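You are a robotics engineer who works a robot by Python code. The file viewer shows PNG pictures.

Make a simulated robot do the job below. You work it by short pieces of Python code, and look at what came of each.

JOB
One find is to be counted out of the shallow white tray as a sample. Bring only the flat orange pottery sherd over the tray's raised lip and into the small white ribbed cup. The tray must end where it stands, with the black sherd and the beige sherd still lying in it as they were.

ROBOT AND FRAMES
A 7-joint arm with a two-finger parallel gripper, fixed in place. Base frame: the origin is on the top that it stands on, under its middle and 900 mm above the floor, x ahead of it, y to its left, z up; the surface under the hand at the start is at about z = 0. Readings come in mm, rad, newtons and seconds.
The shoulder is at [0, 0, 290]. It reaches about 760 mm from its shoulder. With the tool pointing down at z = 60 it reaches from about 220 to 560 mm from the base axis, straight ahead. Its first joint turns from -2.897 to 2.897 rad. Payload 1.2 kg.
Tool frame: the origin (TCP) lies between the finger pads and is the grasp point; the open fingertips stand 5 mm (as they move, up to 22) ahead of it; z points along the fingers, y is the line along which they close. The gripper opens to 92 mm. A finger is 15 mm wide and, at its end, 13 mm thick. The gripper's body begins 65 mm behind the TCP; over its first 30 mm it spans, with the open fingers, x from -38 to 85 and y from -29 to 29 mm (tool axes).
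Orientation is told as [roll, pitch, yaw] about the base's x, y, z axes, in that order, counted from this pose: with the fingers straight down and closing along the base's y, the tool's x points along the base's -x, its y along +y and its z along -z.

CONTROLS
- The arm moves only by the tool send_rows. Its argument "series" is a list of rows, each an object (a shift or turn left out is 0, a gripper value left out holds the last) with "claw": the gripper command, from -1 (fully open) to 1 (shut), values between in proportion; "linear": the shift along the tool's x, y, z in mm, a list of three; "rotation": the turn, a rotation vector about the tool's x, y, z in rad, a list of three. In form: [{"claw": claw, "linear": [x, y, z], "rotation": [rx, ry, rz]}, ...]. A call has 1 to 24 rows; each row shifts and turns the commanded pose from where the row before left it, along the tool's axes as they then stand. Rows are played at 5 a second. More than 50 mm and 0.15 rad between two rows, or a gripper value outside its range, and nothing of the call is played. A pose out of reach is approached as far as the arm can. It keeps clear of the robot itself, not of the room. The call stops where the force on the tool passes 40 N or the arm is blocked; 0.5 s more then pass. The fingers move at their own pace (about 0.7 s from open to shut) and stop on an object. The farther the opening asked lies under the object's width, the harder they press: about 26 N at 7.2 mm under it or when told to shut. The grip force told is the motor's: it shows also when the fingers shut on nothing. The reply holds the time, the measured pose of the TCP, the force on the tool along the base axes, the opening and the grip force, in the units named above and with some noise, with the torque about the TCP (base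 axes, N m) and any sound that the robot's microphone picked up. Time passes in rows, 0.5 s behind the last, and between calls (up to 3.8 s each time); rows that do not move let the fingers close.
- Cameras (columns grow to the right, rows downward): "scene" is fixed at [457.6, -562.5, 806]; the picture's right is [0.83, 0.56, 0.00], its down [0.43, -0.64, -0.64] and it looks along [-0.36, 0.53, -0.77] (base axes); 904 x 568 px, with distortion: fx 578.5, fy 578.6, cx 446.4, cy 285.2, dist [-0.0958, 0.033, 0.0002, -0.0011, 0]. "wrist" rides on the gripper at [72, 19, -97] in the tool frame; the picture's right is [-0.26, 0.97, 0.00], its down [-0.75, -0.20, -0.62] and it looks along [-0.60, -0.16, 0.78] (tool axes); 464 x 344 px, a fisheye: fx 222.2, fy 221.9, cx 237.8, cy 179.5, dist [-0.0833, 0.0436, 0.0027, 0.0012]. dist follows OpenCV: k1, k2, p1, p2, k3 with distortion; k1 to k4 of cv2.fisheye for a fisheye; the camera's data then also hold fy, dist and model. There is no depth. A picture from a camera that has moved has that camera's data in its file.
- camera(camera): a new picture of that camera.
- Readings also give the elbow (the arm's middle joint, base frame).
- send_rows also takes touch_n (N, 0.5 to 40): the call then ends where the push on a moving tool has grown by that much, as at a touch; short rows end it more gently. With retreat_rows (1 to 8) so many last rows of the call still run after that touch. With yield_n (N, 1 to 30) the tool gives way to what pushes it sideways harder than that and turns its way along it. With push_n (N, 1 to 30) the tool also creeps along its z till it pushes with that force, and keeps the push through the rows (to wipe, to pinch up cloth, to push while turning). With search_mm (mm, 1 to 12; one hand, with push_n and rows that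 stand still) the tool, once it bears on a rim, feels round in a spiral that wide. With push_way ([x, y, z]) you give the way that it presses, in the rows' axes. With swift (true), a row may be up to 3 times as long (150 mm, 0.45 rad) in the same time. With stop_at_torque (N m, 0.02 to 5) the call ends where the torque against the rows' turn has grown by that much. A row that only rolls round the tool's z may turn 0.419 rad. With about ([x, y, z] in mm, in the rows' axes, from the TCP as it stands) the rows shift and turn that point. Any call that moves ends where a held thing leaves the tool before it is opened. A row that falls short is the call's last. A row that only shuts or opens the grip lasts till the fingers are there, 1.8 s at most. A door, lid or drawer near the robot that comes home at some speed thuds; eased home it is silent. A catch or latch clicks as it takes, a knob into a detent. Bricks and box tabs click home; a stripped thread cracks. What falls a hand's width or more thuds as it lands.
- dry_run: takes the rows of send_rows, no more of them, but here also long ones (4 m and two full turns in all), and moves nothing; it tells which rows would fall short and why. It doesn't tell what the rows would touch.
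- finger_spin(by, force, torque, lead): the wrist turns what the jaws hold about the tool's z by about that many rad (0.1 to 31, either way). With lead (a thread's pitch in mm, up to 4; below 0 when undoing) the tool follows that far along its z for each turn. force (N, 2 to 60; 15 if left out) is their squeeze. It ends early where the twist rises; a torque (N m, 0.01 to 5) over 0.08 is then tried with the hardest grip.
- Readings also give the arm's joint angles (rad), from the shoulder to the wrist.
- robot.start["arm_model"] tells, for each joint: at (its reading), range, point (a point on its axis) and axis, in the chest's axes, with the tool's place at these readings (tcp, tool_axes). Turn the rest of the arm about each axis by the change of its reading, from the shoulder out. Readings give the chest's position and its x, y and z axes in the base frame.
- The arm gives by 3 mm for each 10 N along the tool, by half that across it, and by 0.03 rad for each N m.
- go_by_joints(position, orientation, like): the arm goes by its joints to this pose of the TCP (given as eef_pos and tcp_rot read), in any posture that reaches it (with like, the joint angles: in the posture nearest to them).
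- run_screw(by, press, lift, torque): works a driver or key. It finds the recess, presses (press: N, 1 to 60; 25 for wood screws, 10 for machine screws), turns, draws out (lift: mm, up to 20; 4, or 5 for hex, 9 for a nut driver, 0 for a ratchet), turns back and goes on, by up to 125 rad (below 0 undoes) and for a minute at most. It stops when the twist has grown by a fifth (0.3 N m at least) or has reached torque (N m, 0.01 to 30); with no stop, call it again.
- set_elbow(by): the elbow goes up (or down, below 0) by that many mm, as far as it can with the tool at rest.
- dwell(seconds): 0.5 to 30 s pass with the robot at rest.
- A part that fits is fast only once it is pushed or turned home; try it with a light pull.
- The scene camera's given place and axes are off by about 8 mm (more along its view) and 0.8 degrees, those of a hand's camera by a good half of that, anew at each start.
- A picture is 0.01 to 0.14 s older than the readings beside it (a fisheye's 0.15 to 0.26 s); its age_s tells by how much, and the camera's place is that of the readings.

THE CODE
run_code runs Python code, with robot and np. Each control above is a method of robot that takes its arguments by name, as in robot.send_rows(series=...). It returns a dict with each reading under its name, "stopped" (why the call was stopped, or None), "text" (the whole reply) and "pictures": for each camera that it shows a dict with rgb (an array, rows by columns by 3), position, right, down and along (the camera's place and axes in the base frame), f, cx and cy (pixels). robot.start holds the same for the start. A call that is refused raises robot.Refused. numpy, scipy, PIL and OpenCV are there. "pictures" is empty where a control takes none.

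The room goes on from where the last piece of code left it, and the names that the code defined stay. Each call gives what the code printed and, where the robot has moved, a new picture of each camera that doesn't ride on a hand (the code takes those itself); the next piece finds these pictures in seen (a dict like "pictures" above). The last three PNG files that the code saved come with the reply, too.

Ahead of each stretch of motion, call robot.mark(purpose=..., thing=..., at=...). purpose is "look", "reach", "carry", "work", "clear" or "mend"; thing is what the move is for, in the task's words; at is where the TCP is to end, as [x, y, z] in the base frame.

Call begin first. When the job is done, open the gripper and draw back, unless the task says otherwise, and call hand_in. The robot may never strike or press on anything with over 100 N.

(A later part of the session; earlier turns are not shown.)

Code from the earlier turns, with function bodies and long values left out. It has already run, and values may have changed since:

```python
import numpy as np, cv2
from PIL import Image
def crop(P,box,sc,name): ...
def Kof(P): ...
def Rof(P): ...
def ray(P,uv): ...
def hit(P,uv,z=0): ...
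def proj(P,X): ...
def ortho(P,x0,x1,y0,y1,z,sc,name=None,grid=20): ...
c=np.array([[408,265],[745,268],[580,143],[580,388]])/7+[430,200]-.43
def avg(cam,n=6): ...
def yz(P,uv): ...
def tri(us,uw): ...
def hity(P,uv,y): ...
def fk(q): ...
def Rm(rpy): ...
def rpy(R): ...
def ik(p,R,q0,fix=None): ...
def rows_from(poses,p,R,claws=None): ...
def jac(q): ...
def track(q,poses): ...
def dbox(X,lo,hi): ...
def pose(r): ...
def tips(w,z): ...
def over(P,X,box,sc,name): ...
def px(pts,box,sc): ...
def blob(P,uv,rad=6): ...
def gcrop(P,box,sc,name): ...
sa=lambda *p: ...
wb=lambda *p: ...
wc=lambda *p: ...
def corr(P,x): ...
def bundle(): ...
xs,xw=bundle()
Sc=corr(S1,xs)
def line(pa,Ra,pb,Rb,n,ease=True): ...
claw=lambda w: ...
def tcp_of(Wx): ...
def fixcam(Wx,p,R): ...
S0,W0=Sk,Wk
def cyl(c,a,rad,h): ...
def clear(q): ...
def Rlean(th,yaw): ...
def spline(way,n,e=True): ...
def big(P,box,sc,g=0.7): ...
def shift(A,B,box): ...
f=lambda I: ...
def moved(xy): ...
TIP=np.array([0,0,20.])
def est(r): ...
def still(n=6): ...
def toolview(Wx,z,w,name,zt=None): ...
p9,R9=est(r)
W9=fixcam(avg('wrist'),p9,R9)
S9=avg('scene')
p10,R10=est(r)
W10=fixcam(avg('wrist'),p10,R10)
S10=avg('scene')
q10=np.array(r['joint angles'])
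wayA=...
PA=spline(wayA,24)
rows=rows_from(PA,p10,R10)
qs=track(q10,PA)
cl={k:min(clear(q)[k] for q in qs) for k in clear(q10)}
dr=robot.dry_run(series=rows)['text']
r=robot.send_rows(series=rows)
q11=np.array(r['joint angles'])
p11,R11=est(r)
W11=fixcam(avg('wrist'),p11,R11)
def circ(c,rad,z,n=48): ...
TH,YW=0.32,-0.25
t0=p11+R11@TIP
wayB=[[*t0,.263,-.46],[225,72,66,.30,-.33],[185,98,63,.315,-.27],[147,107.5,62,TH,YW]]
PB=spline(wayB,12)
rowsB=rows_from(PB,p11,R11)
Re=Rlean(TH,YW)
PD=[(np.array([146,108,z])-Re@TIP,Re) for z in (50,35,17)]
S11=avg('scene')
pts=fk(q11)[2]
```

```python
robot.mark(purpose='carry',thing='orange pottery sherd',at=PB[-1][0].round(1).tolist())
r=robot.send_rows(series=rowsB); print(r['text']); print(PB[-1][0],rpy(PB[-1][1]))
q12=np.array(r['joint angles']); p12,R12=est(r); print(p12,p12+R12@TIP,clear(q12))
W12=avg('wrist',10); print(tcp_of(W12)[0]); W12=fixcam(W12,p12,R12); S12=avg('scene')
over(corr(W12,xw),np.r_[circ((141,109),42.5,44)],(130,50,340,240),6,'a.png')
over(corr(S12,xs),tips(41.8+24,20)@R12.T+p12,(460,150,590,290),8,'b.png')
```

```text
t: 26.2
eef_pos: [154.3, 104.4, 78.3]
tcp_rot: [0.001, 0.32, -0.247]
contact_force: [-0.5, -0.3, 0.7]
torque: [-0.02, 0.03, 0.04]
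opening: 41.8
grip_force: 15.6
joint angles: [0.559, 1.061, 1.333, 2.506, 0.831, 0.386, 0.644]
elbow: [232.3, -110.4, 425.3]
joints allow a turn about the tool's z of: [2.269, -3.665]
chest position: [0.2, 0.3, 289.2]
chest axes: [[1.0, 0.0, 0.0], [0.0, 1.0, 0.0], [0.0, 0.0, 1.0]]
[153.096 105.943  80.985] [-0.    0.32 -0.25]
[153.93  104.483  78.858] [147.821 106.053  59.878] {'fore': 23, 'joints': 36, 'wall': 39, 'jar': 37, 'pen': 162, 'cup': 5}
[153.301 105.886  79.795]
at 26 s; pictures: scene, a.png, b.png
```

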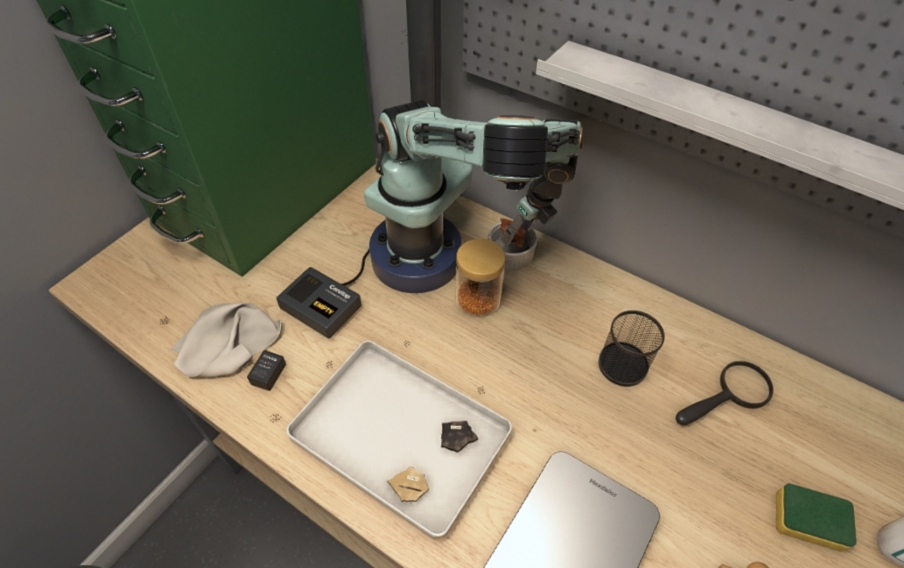

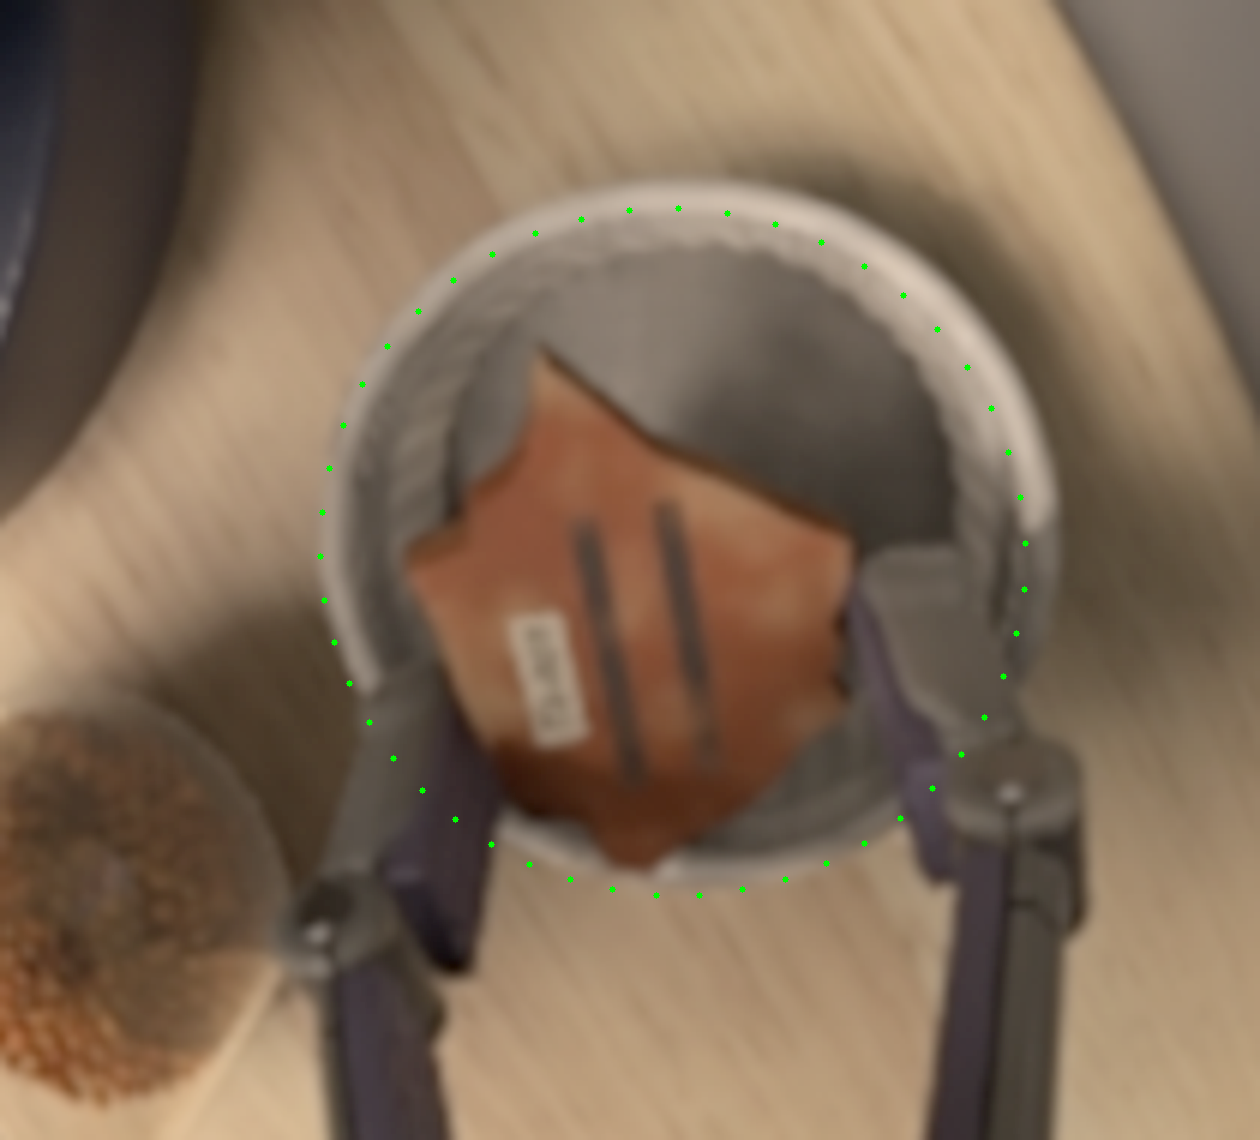

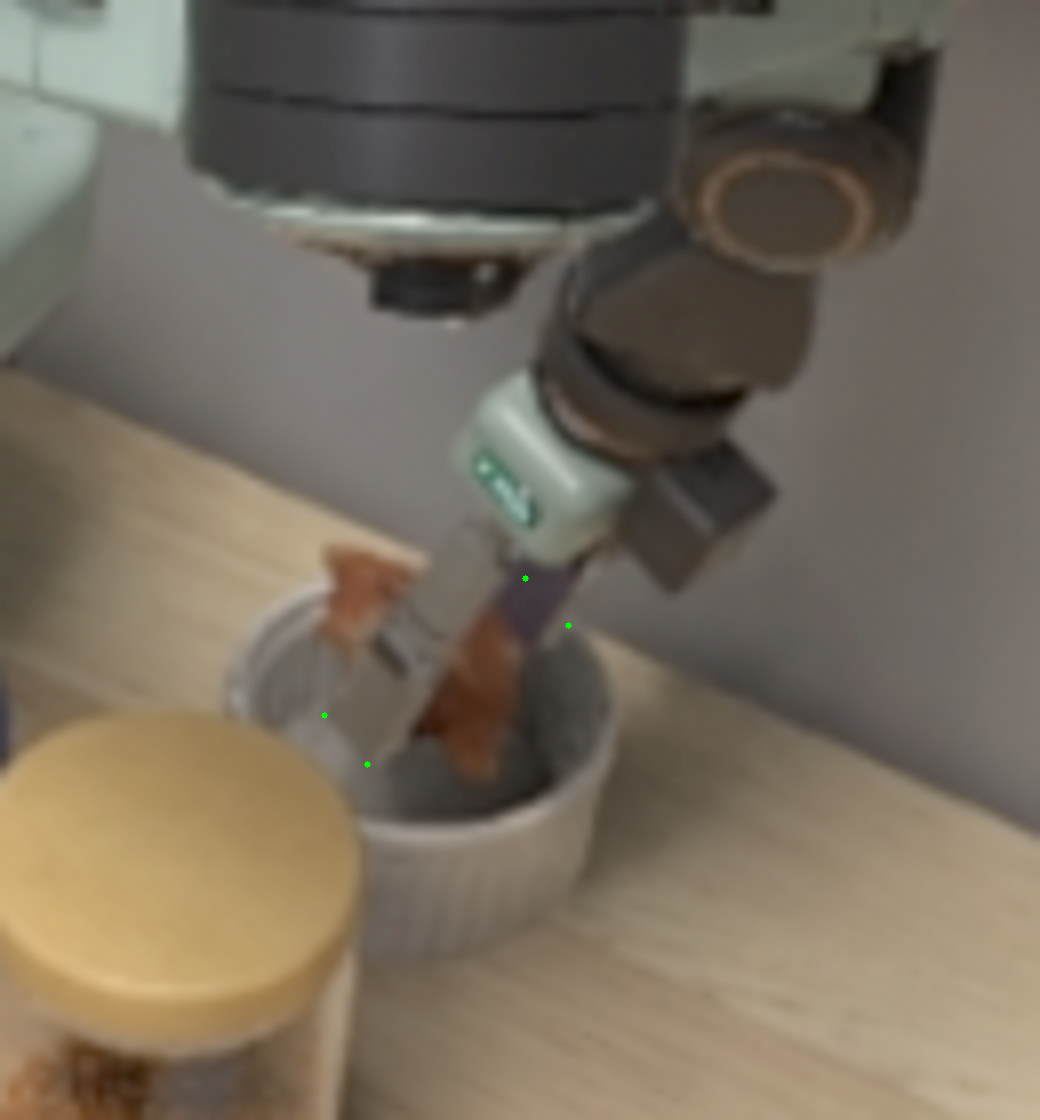

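```python
def fitc(X):
    A=np.c_[2*X[:,:2],np.ones(len(X))]; s=np.linalg.lstsq(A,(X[:,:2]**2).sum(1),rcond=None)[0]; rad=np.sqrt(s[2]+s[0]**2+s[1]**2)
    return s[:2].round(1),round(rad,1),round(np.std(np.linalg.norm(X[:,:2]-s[:2],axis=1)),2)
Wc=corr(W12,xw)
outer=px([(700,179),(560,205),(440,282),(355,400),(320,540),(345,660),(850,215),(960,292),(1030,400),(1059,510),(1050,620),(700,884),(800,868),(880,835),(530,845)],(130,50),6)
floor=px([(447,470),(462,390),(510,320),(600,262),(700,250),(800,272),(880,325),(935,400),(955,480)],(130,50),6)
for z in (41,44,47): print('rim outer',z,fitc(hit(Wc,outer,z)),'scene',fitc(hit(Sc,c,z)))
for z in (4,8,12): print('floor',z,fitc(hit(Wc,floor,z)))
ortho(Wc,85,200,55,170,44,8,'a.png',10)
```

```text
rim outer 41 (array([140.4, 111.9]), np.float64(44.6), np.float64(0.59)) scene (array([139.3, 111. ]), np.float64(44.8), np.float64(0.23))
rim outer 44 (array([139.9, 112.3]), np.float64(43.7), np.float64(0.58)) scene (array([140.5, 108.3]), np.float64(44.6), np.float64(0.23))
rim outer 47 (array([139.5, 112.7]), np.float64(42.9), np.float64(0.57)) scene (array([141.8, 105.6]), np.float64(44.4), np.float64(0.22))
floor 4 (array([140.3, 111.1]), np.float64(38.1), np.float64(0.42))
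floor 8 (array([139.9, 111.5]), np.float64(37.3), np.float64(0.41))
floor 12 (array([139.4, 112. ]), np.float64(36.5), np.float64(0.4))
at 26 s; pictures: a.png
```

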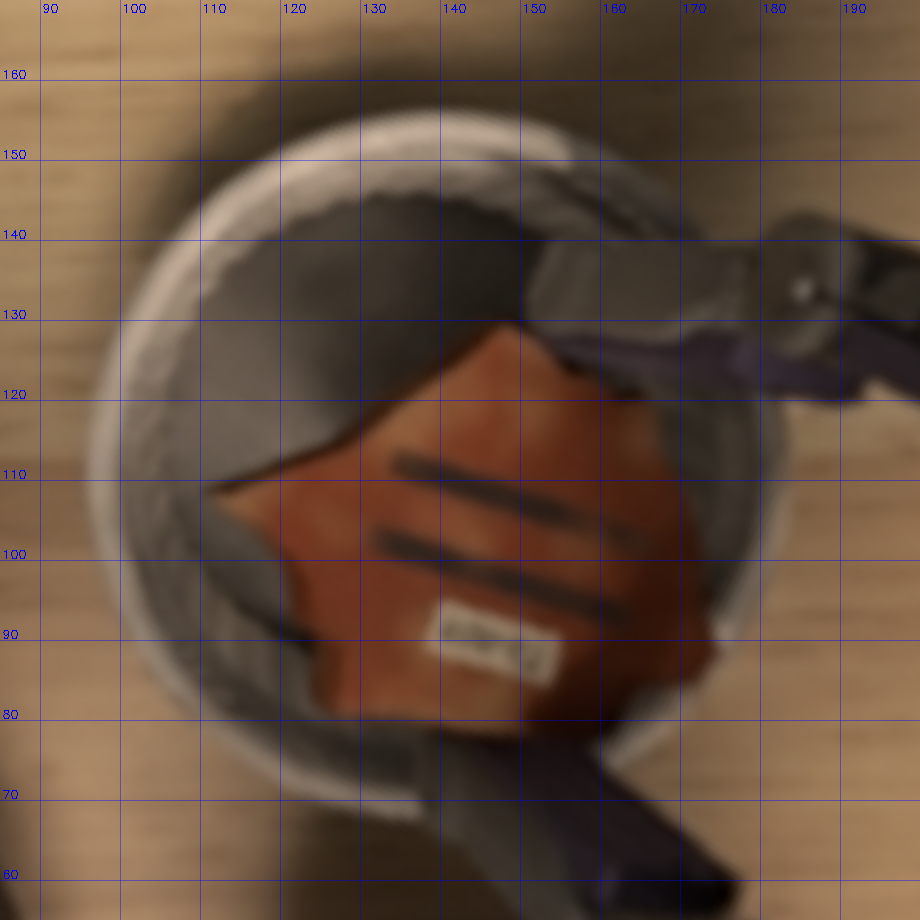

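```python
cupc=np.array([140.3,111.6]); tg=cupc+1.5*np.array([np.cos(YW),np.sin(YW)])+[0,-.4]
t0=p12+R12@TIP
fr=[.3,.7,1,1,1,1,1,1,1,1,1,1,1]; zs=[58,54.5,50,45,40,35,30,25.5,22,19,17,15.5,14.5]
P=[(np.r_[t0[:2]+(tg-t0[:2])*f_,z]-R12@TIP,R12) for f_,z in zip(fr,zs)]
rows=rows_from(P,p12,R12); dr=robot.dry_run(series=rows)['text']; print(dr); assert 'every row' in dr
robot.mark(purpose='carry',thing='orange pottery sherd',at=P[-1][0].round(1).tolist())
r=robot.send_rows(series=rows,touch_n=2.5); print(r['text'])
q13=np.array(r['joint angles']); p13,R13=est(r); print(p13,p13+R13@TIP,clear(q13))
W13=fixcam(avg('wrist',10),p13,R13); S13=avg('scene')
over(corr(W13,xw),np.r_[circ(cupc,44.6,41)],(120,60,350,270),5,'a.png')
gcrop(S13,(470,180,570,290),8,'b.png')
```

```text
every row is in reach
t: 29.1
eef_pos: [146.2, 109.7, 35.8]
tcp_rot: [-0.003, 0.316, -0.248]
contact_force: [1.0, -1.2, 1.3]
torque: [-0.02, -0.03, -0.02]
opening: 41.8
grip_force: 15.5
joint angles: [0.449, 1.187, 1.171, 2.491, 0.845, 0.199, 0.635]
elbow: [256.7, -93.9, 388.2]
joints allow a turn about the tool's z of: [2.269, -3.491]
chest position: [0.2, 0.3, 289.2]
chest axes: [[1.0, 0.0, 0.0], [0.0, 1.0, 0.0], [0.0, 0.0, 1.0]]
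[146.13  109.093  35.466] [140.082 110.539  16.458] {'fore': 53, 'joints': 81, 'wall': 33, 'jar': 40, 'pen': 170, 'cup': 0}
at 29 s; pictures: scene, a.png, b.png
```

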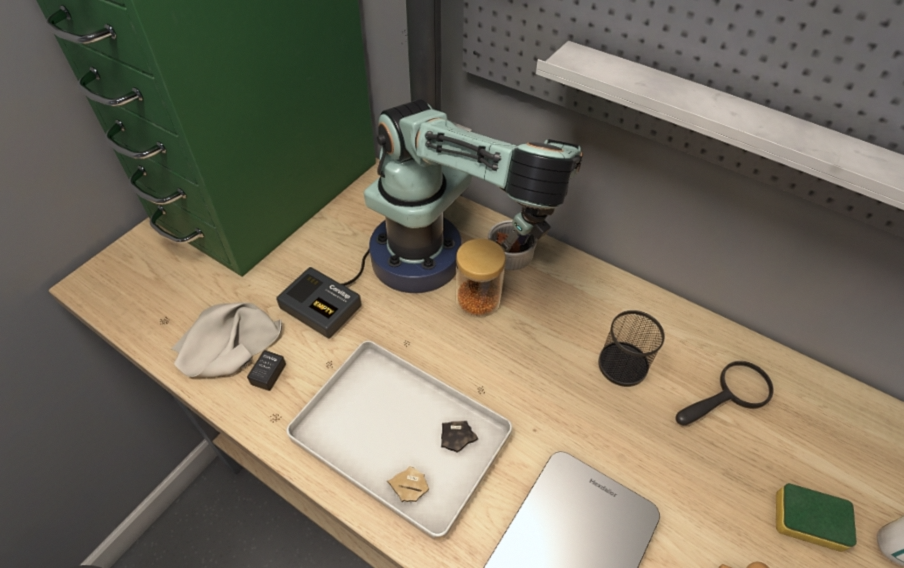

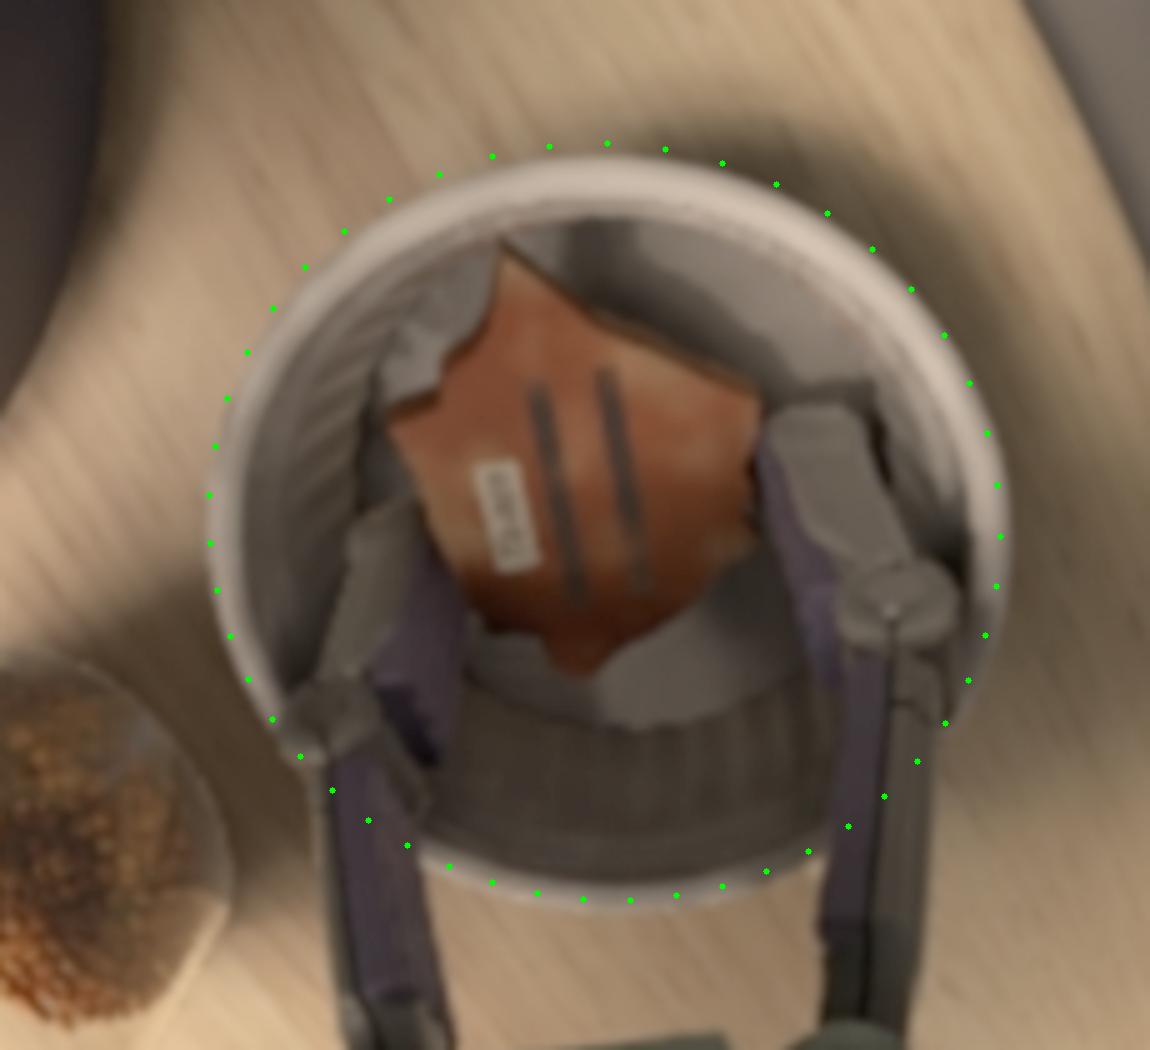

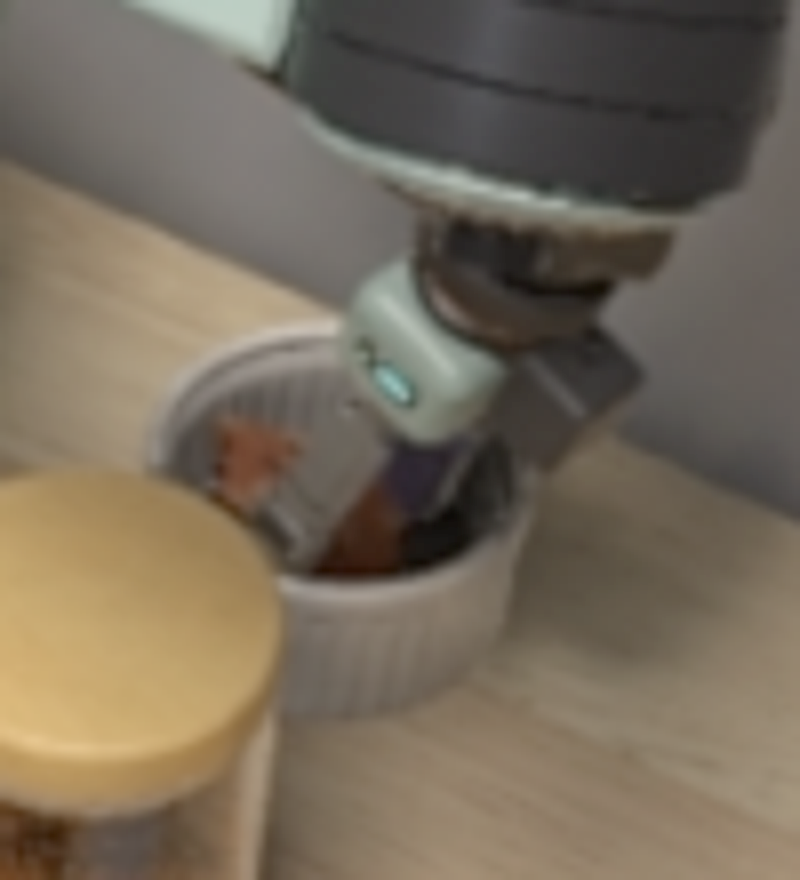

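```python
sd=np.array([np.cos(YW),np.sin(YW),0]); ld=np.array([-np.sin(YW),np.cos(YW),0])
P=[(p13+sd*a+ld*b,R13) for a,b in ((2,.3),(3.2,.5),(3.2,.5),(3.2,.5),(3.2,.5))]
robot.mark(purpose='clear',thing='orange pottery sherd',at=P[-1][0].round(1).tolist())
r=robot.send_rows(series=rows_from(P,p13,R13,[None,None,claw(41),claw(46),claw(46)])); print(r['text'])
q14=np.array(r['joint angles']); p14,R14=est(r); print(p14+R14@TIP)
W14=fixcam(avg('wrist',6),p14,R14)
over(corr(W14,xw),np.r_[circ(cupc,44.6,41)],(120,60,350,270),5,'a.png')
```

```text
t: 30.8
eef_pos: [149.0, 109.3, 35.0]
tcp_rot: [-0.001, 0.315, -0.246]
contact_force: [-0.4, 0.4, -0.1]
mean force: [-0.17, 0.22, -0.36]
torque: [0.09, -0.05, 0.03]
opening: 44.3
grip_force: 0.0
joint angles: [0.452, 1.185, 1.169, 2.478, 0.845, 0.204, 0.62]
elbow: [257.6, -94.4, 387.7]
joints allow a turn about the tool's z of: [2.269, -3.491]
chest position: [0.2, 0.3, 289.2]
chest axes: [[1.0, 0.0, 0.0], [0.0, 1.0, 0.0], [0.0, 0.0, 1.0]]
[143.703 110.514  15.931]
at 31 s; pictures: scene, a.png
```

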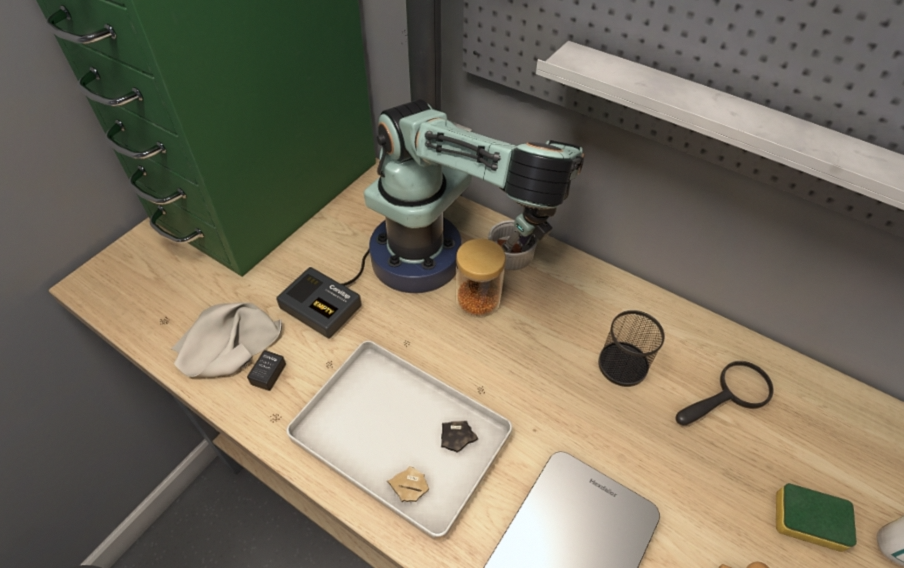

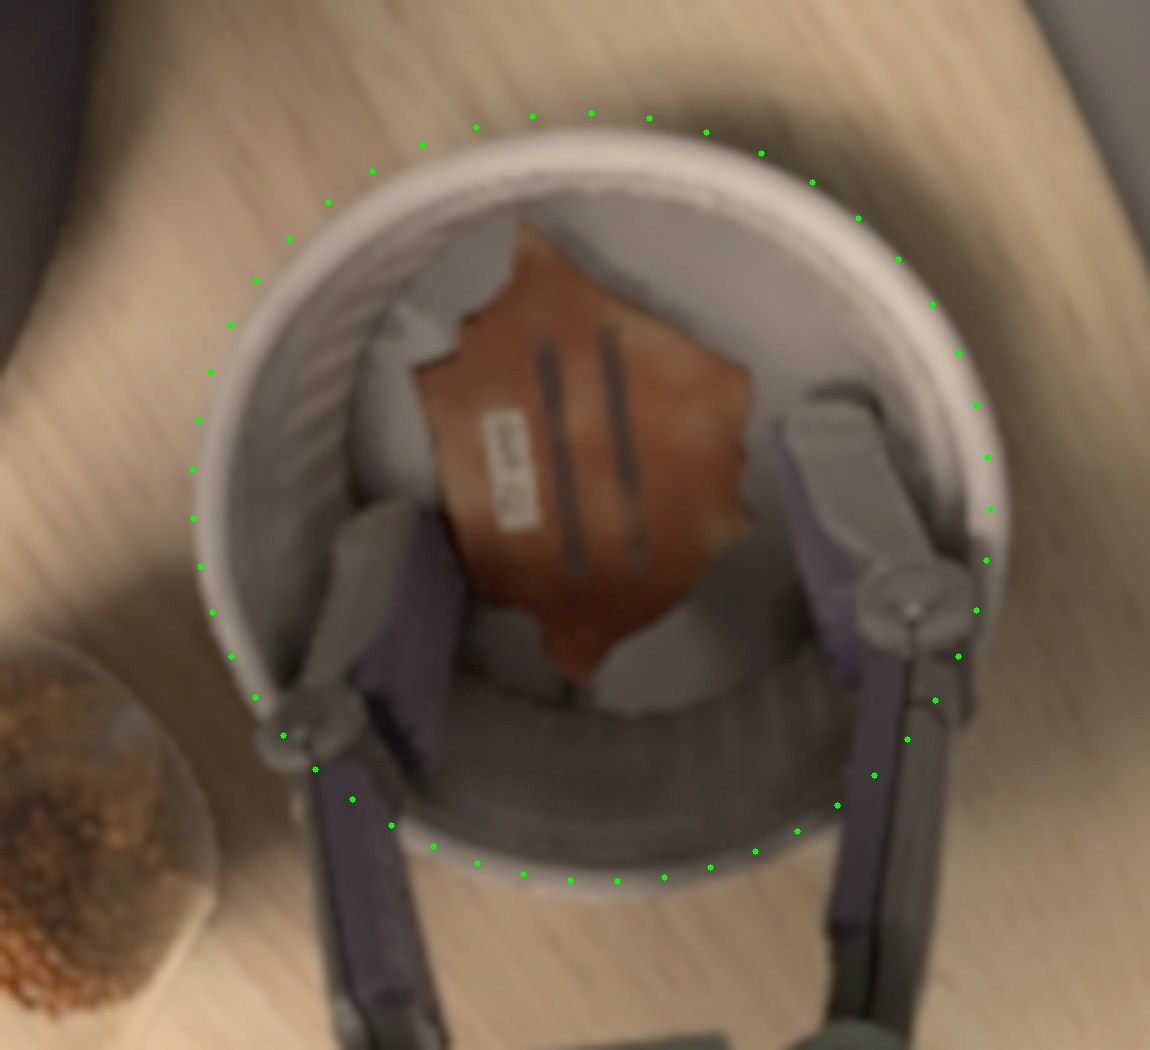

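```python
t0=p14+R14@TIP
pts_=[(t0[0]-.5,t0[1]+.3,19,.315,-.246),(t0[0]-1.5,t0[1]+.7,26,.315,-.246),(142,111.3,36,.315,-.246),(142,111.3,47,.315,-.246),(144,110.5,56,.315,-.246),(153,108,62,.315,-.25),(171,103,64,.312,-.26),(195,94,65,.305,-.28),(220,78,66,.29,-.31),(243,56,69,.265,-.34),(261,29,76,.23,-.37),(274,0,88,.19,-.40),(283,-27,104,.145,-.42),(289,-49,121,.10,-.44),(293,-64,135,.065,-.45),(295,-73,144,.04,-.46),(296,-76,147,.03,-.46)]
P=[(np.array(w[:3])-Rlean(w[3],w[4])@TIP,Rlean(w[3],w[4])) for w in pts_]
cl_=[None]*9+[claw(w) for w in (55,66,78,92,92,92,92,92)]
rows=rows_from(P,p14,R14,cl_)
qs=track(q14,P); cl={k:min(clear(q)[k] for q in qs) for k in ('fore','joints','wall','jar','pen')}; print(cl,max(q[3] for q in qs))
dr=robot.dry_run(series=rows)['text']; print(dr); assert 'every row' in dr and min(cl.values())>=17
robot.mark(purpose='clear',thing='small white ribbed cup',at=P[-1][0].round(1).tolist())
r=robot.send_rows(series=rows); print(r['text'])
S15=avg('scene',10)
Image.fromarray(np.hstack([big(Q,(450,205,550,325),7,.85) for Q in (S0,S15)])).save('a.png')
Image.fromarray(np.hstack([big(Q,(275,330,525,545),3,1) for Q in (S0,S15)])).save('b.png')
for n,b in dict(black=(435,415,482,457),beige=(382,462,433,506),traycorner=(495,412,520,445),traycorner2=(280,415,305,445),jar=(455,270,505,320),pen=(595,305,668,390)).items(): print(n,shift(S0,S15,b))
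```

```text
{'fore': 19, 'joints': 28, 'wall': 32, 'jar': 37, 'pen': 54} 2.513973579761831
every row is in reach
t: 34.8
eef_pos: [297.4, -75.2, 165.1]
tcp_rot: [-0.003, 0.039, -0.461]
contact_force: [1.0, -0.2, 0.3]
torque: [0.02, 0.0, 0.0]
opening: 91.7
grip_force: 0.0
joint angles: [1.122, 0.693, 1.295, 2.117, 0.845, 0.641, -0.01]
elbow: [106.0, -161.0, 508.1]
joints allow a turn about the tool's z of: [2.967, -2.967]
chest position: [0.2, 0.3, 289.2]
chest axes: [[1.0, 0.0, 0.0], [0.0, 1.0, 0.0], [0.0, 0.0, 1.0]]
black [0.943 0.019]
beige [1.231 0.08 ]
traycorner [0.746 0.034]
traycorner2 [ 0.734 -0.355]
jar [-0.131 -0.154]
pen [-0.232  0.039]
at 35 s; pictures: scene, a.png, b.png
```

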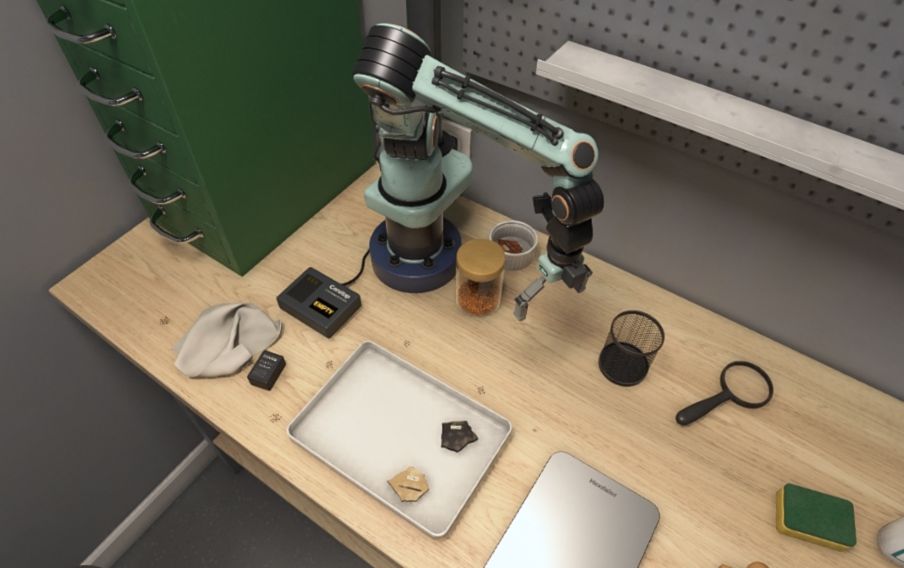

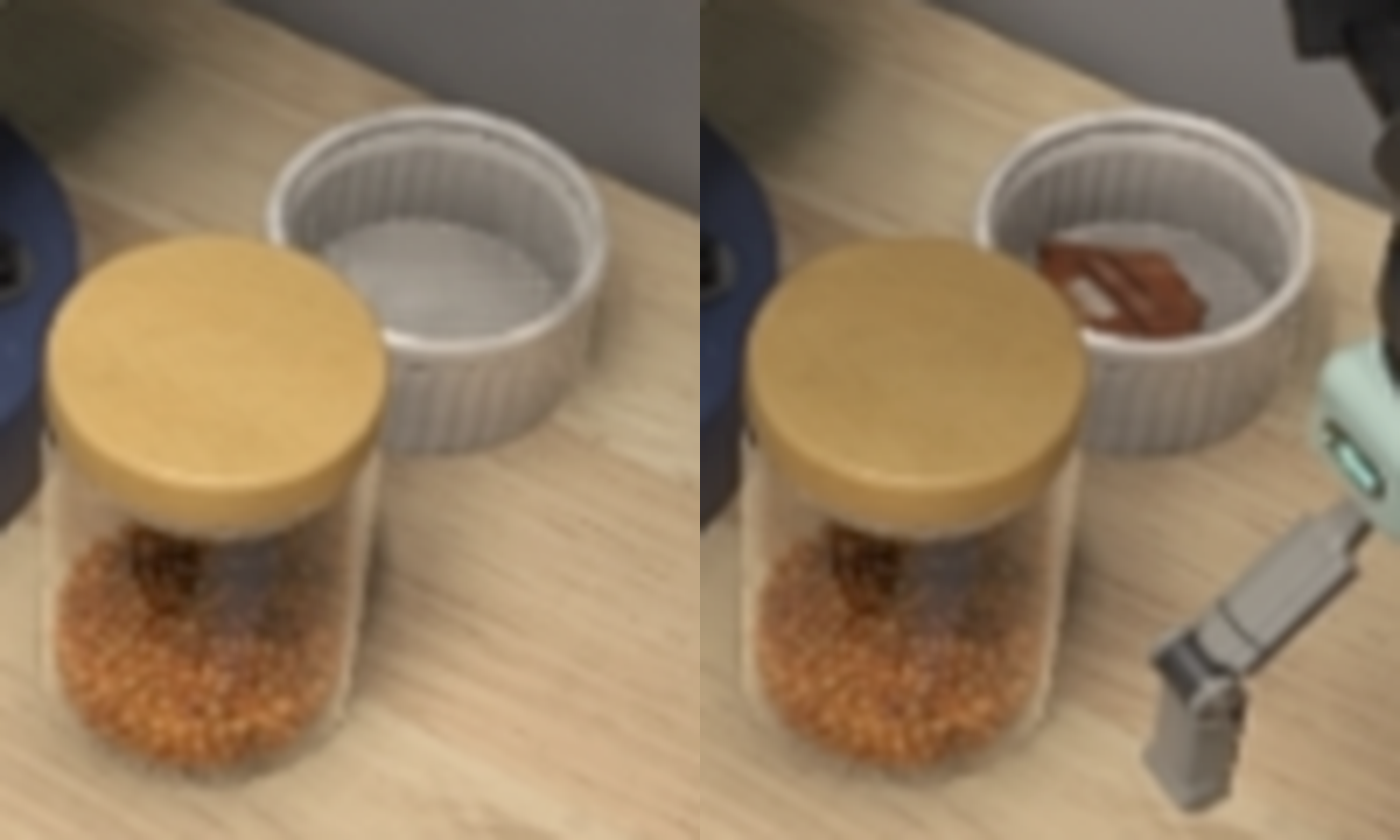

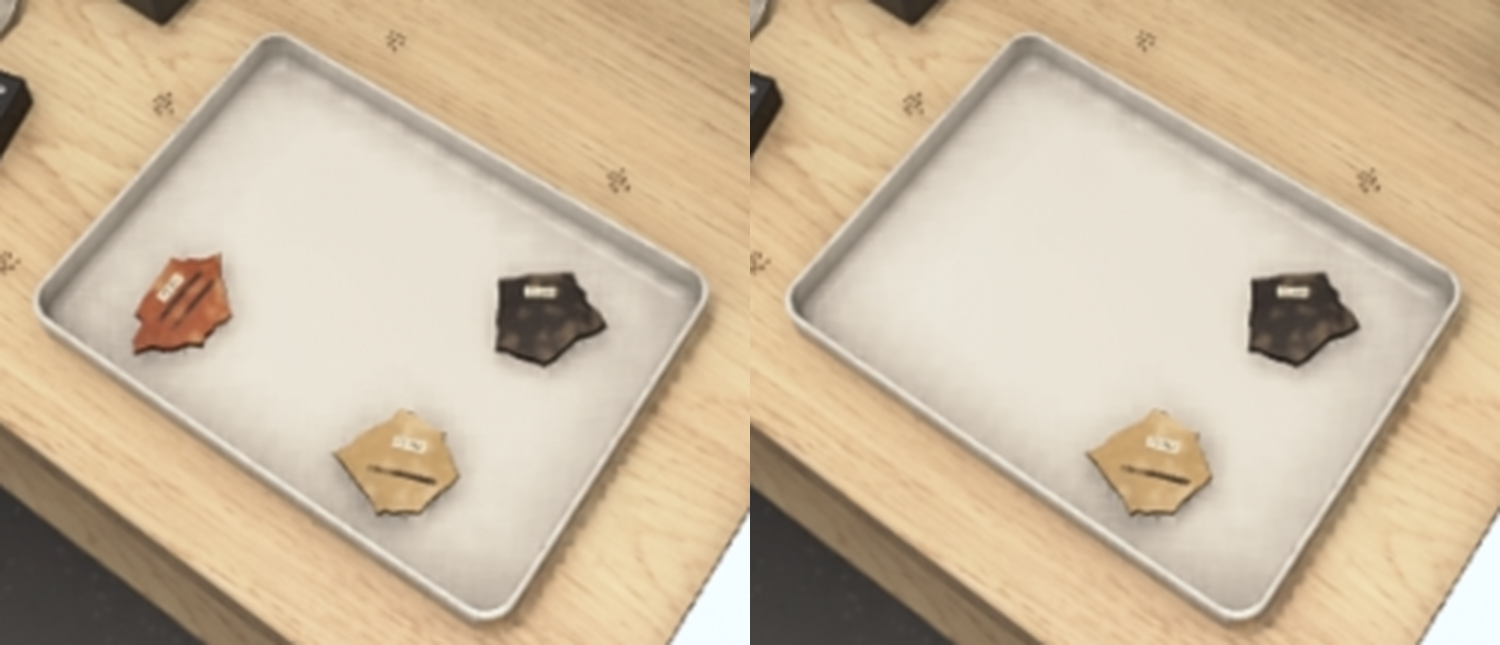

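Request:
hand_in()

```text
Handed in.
```

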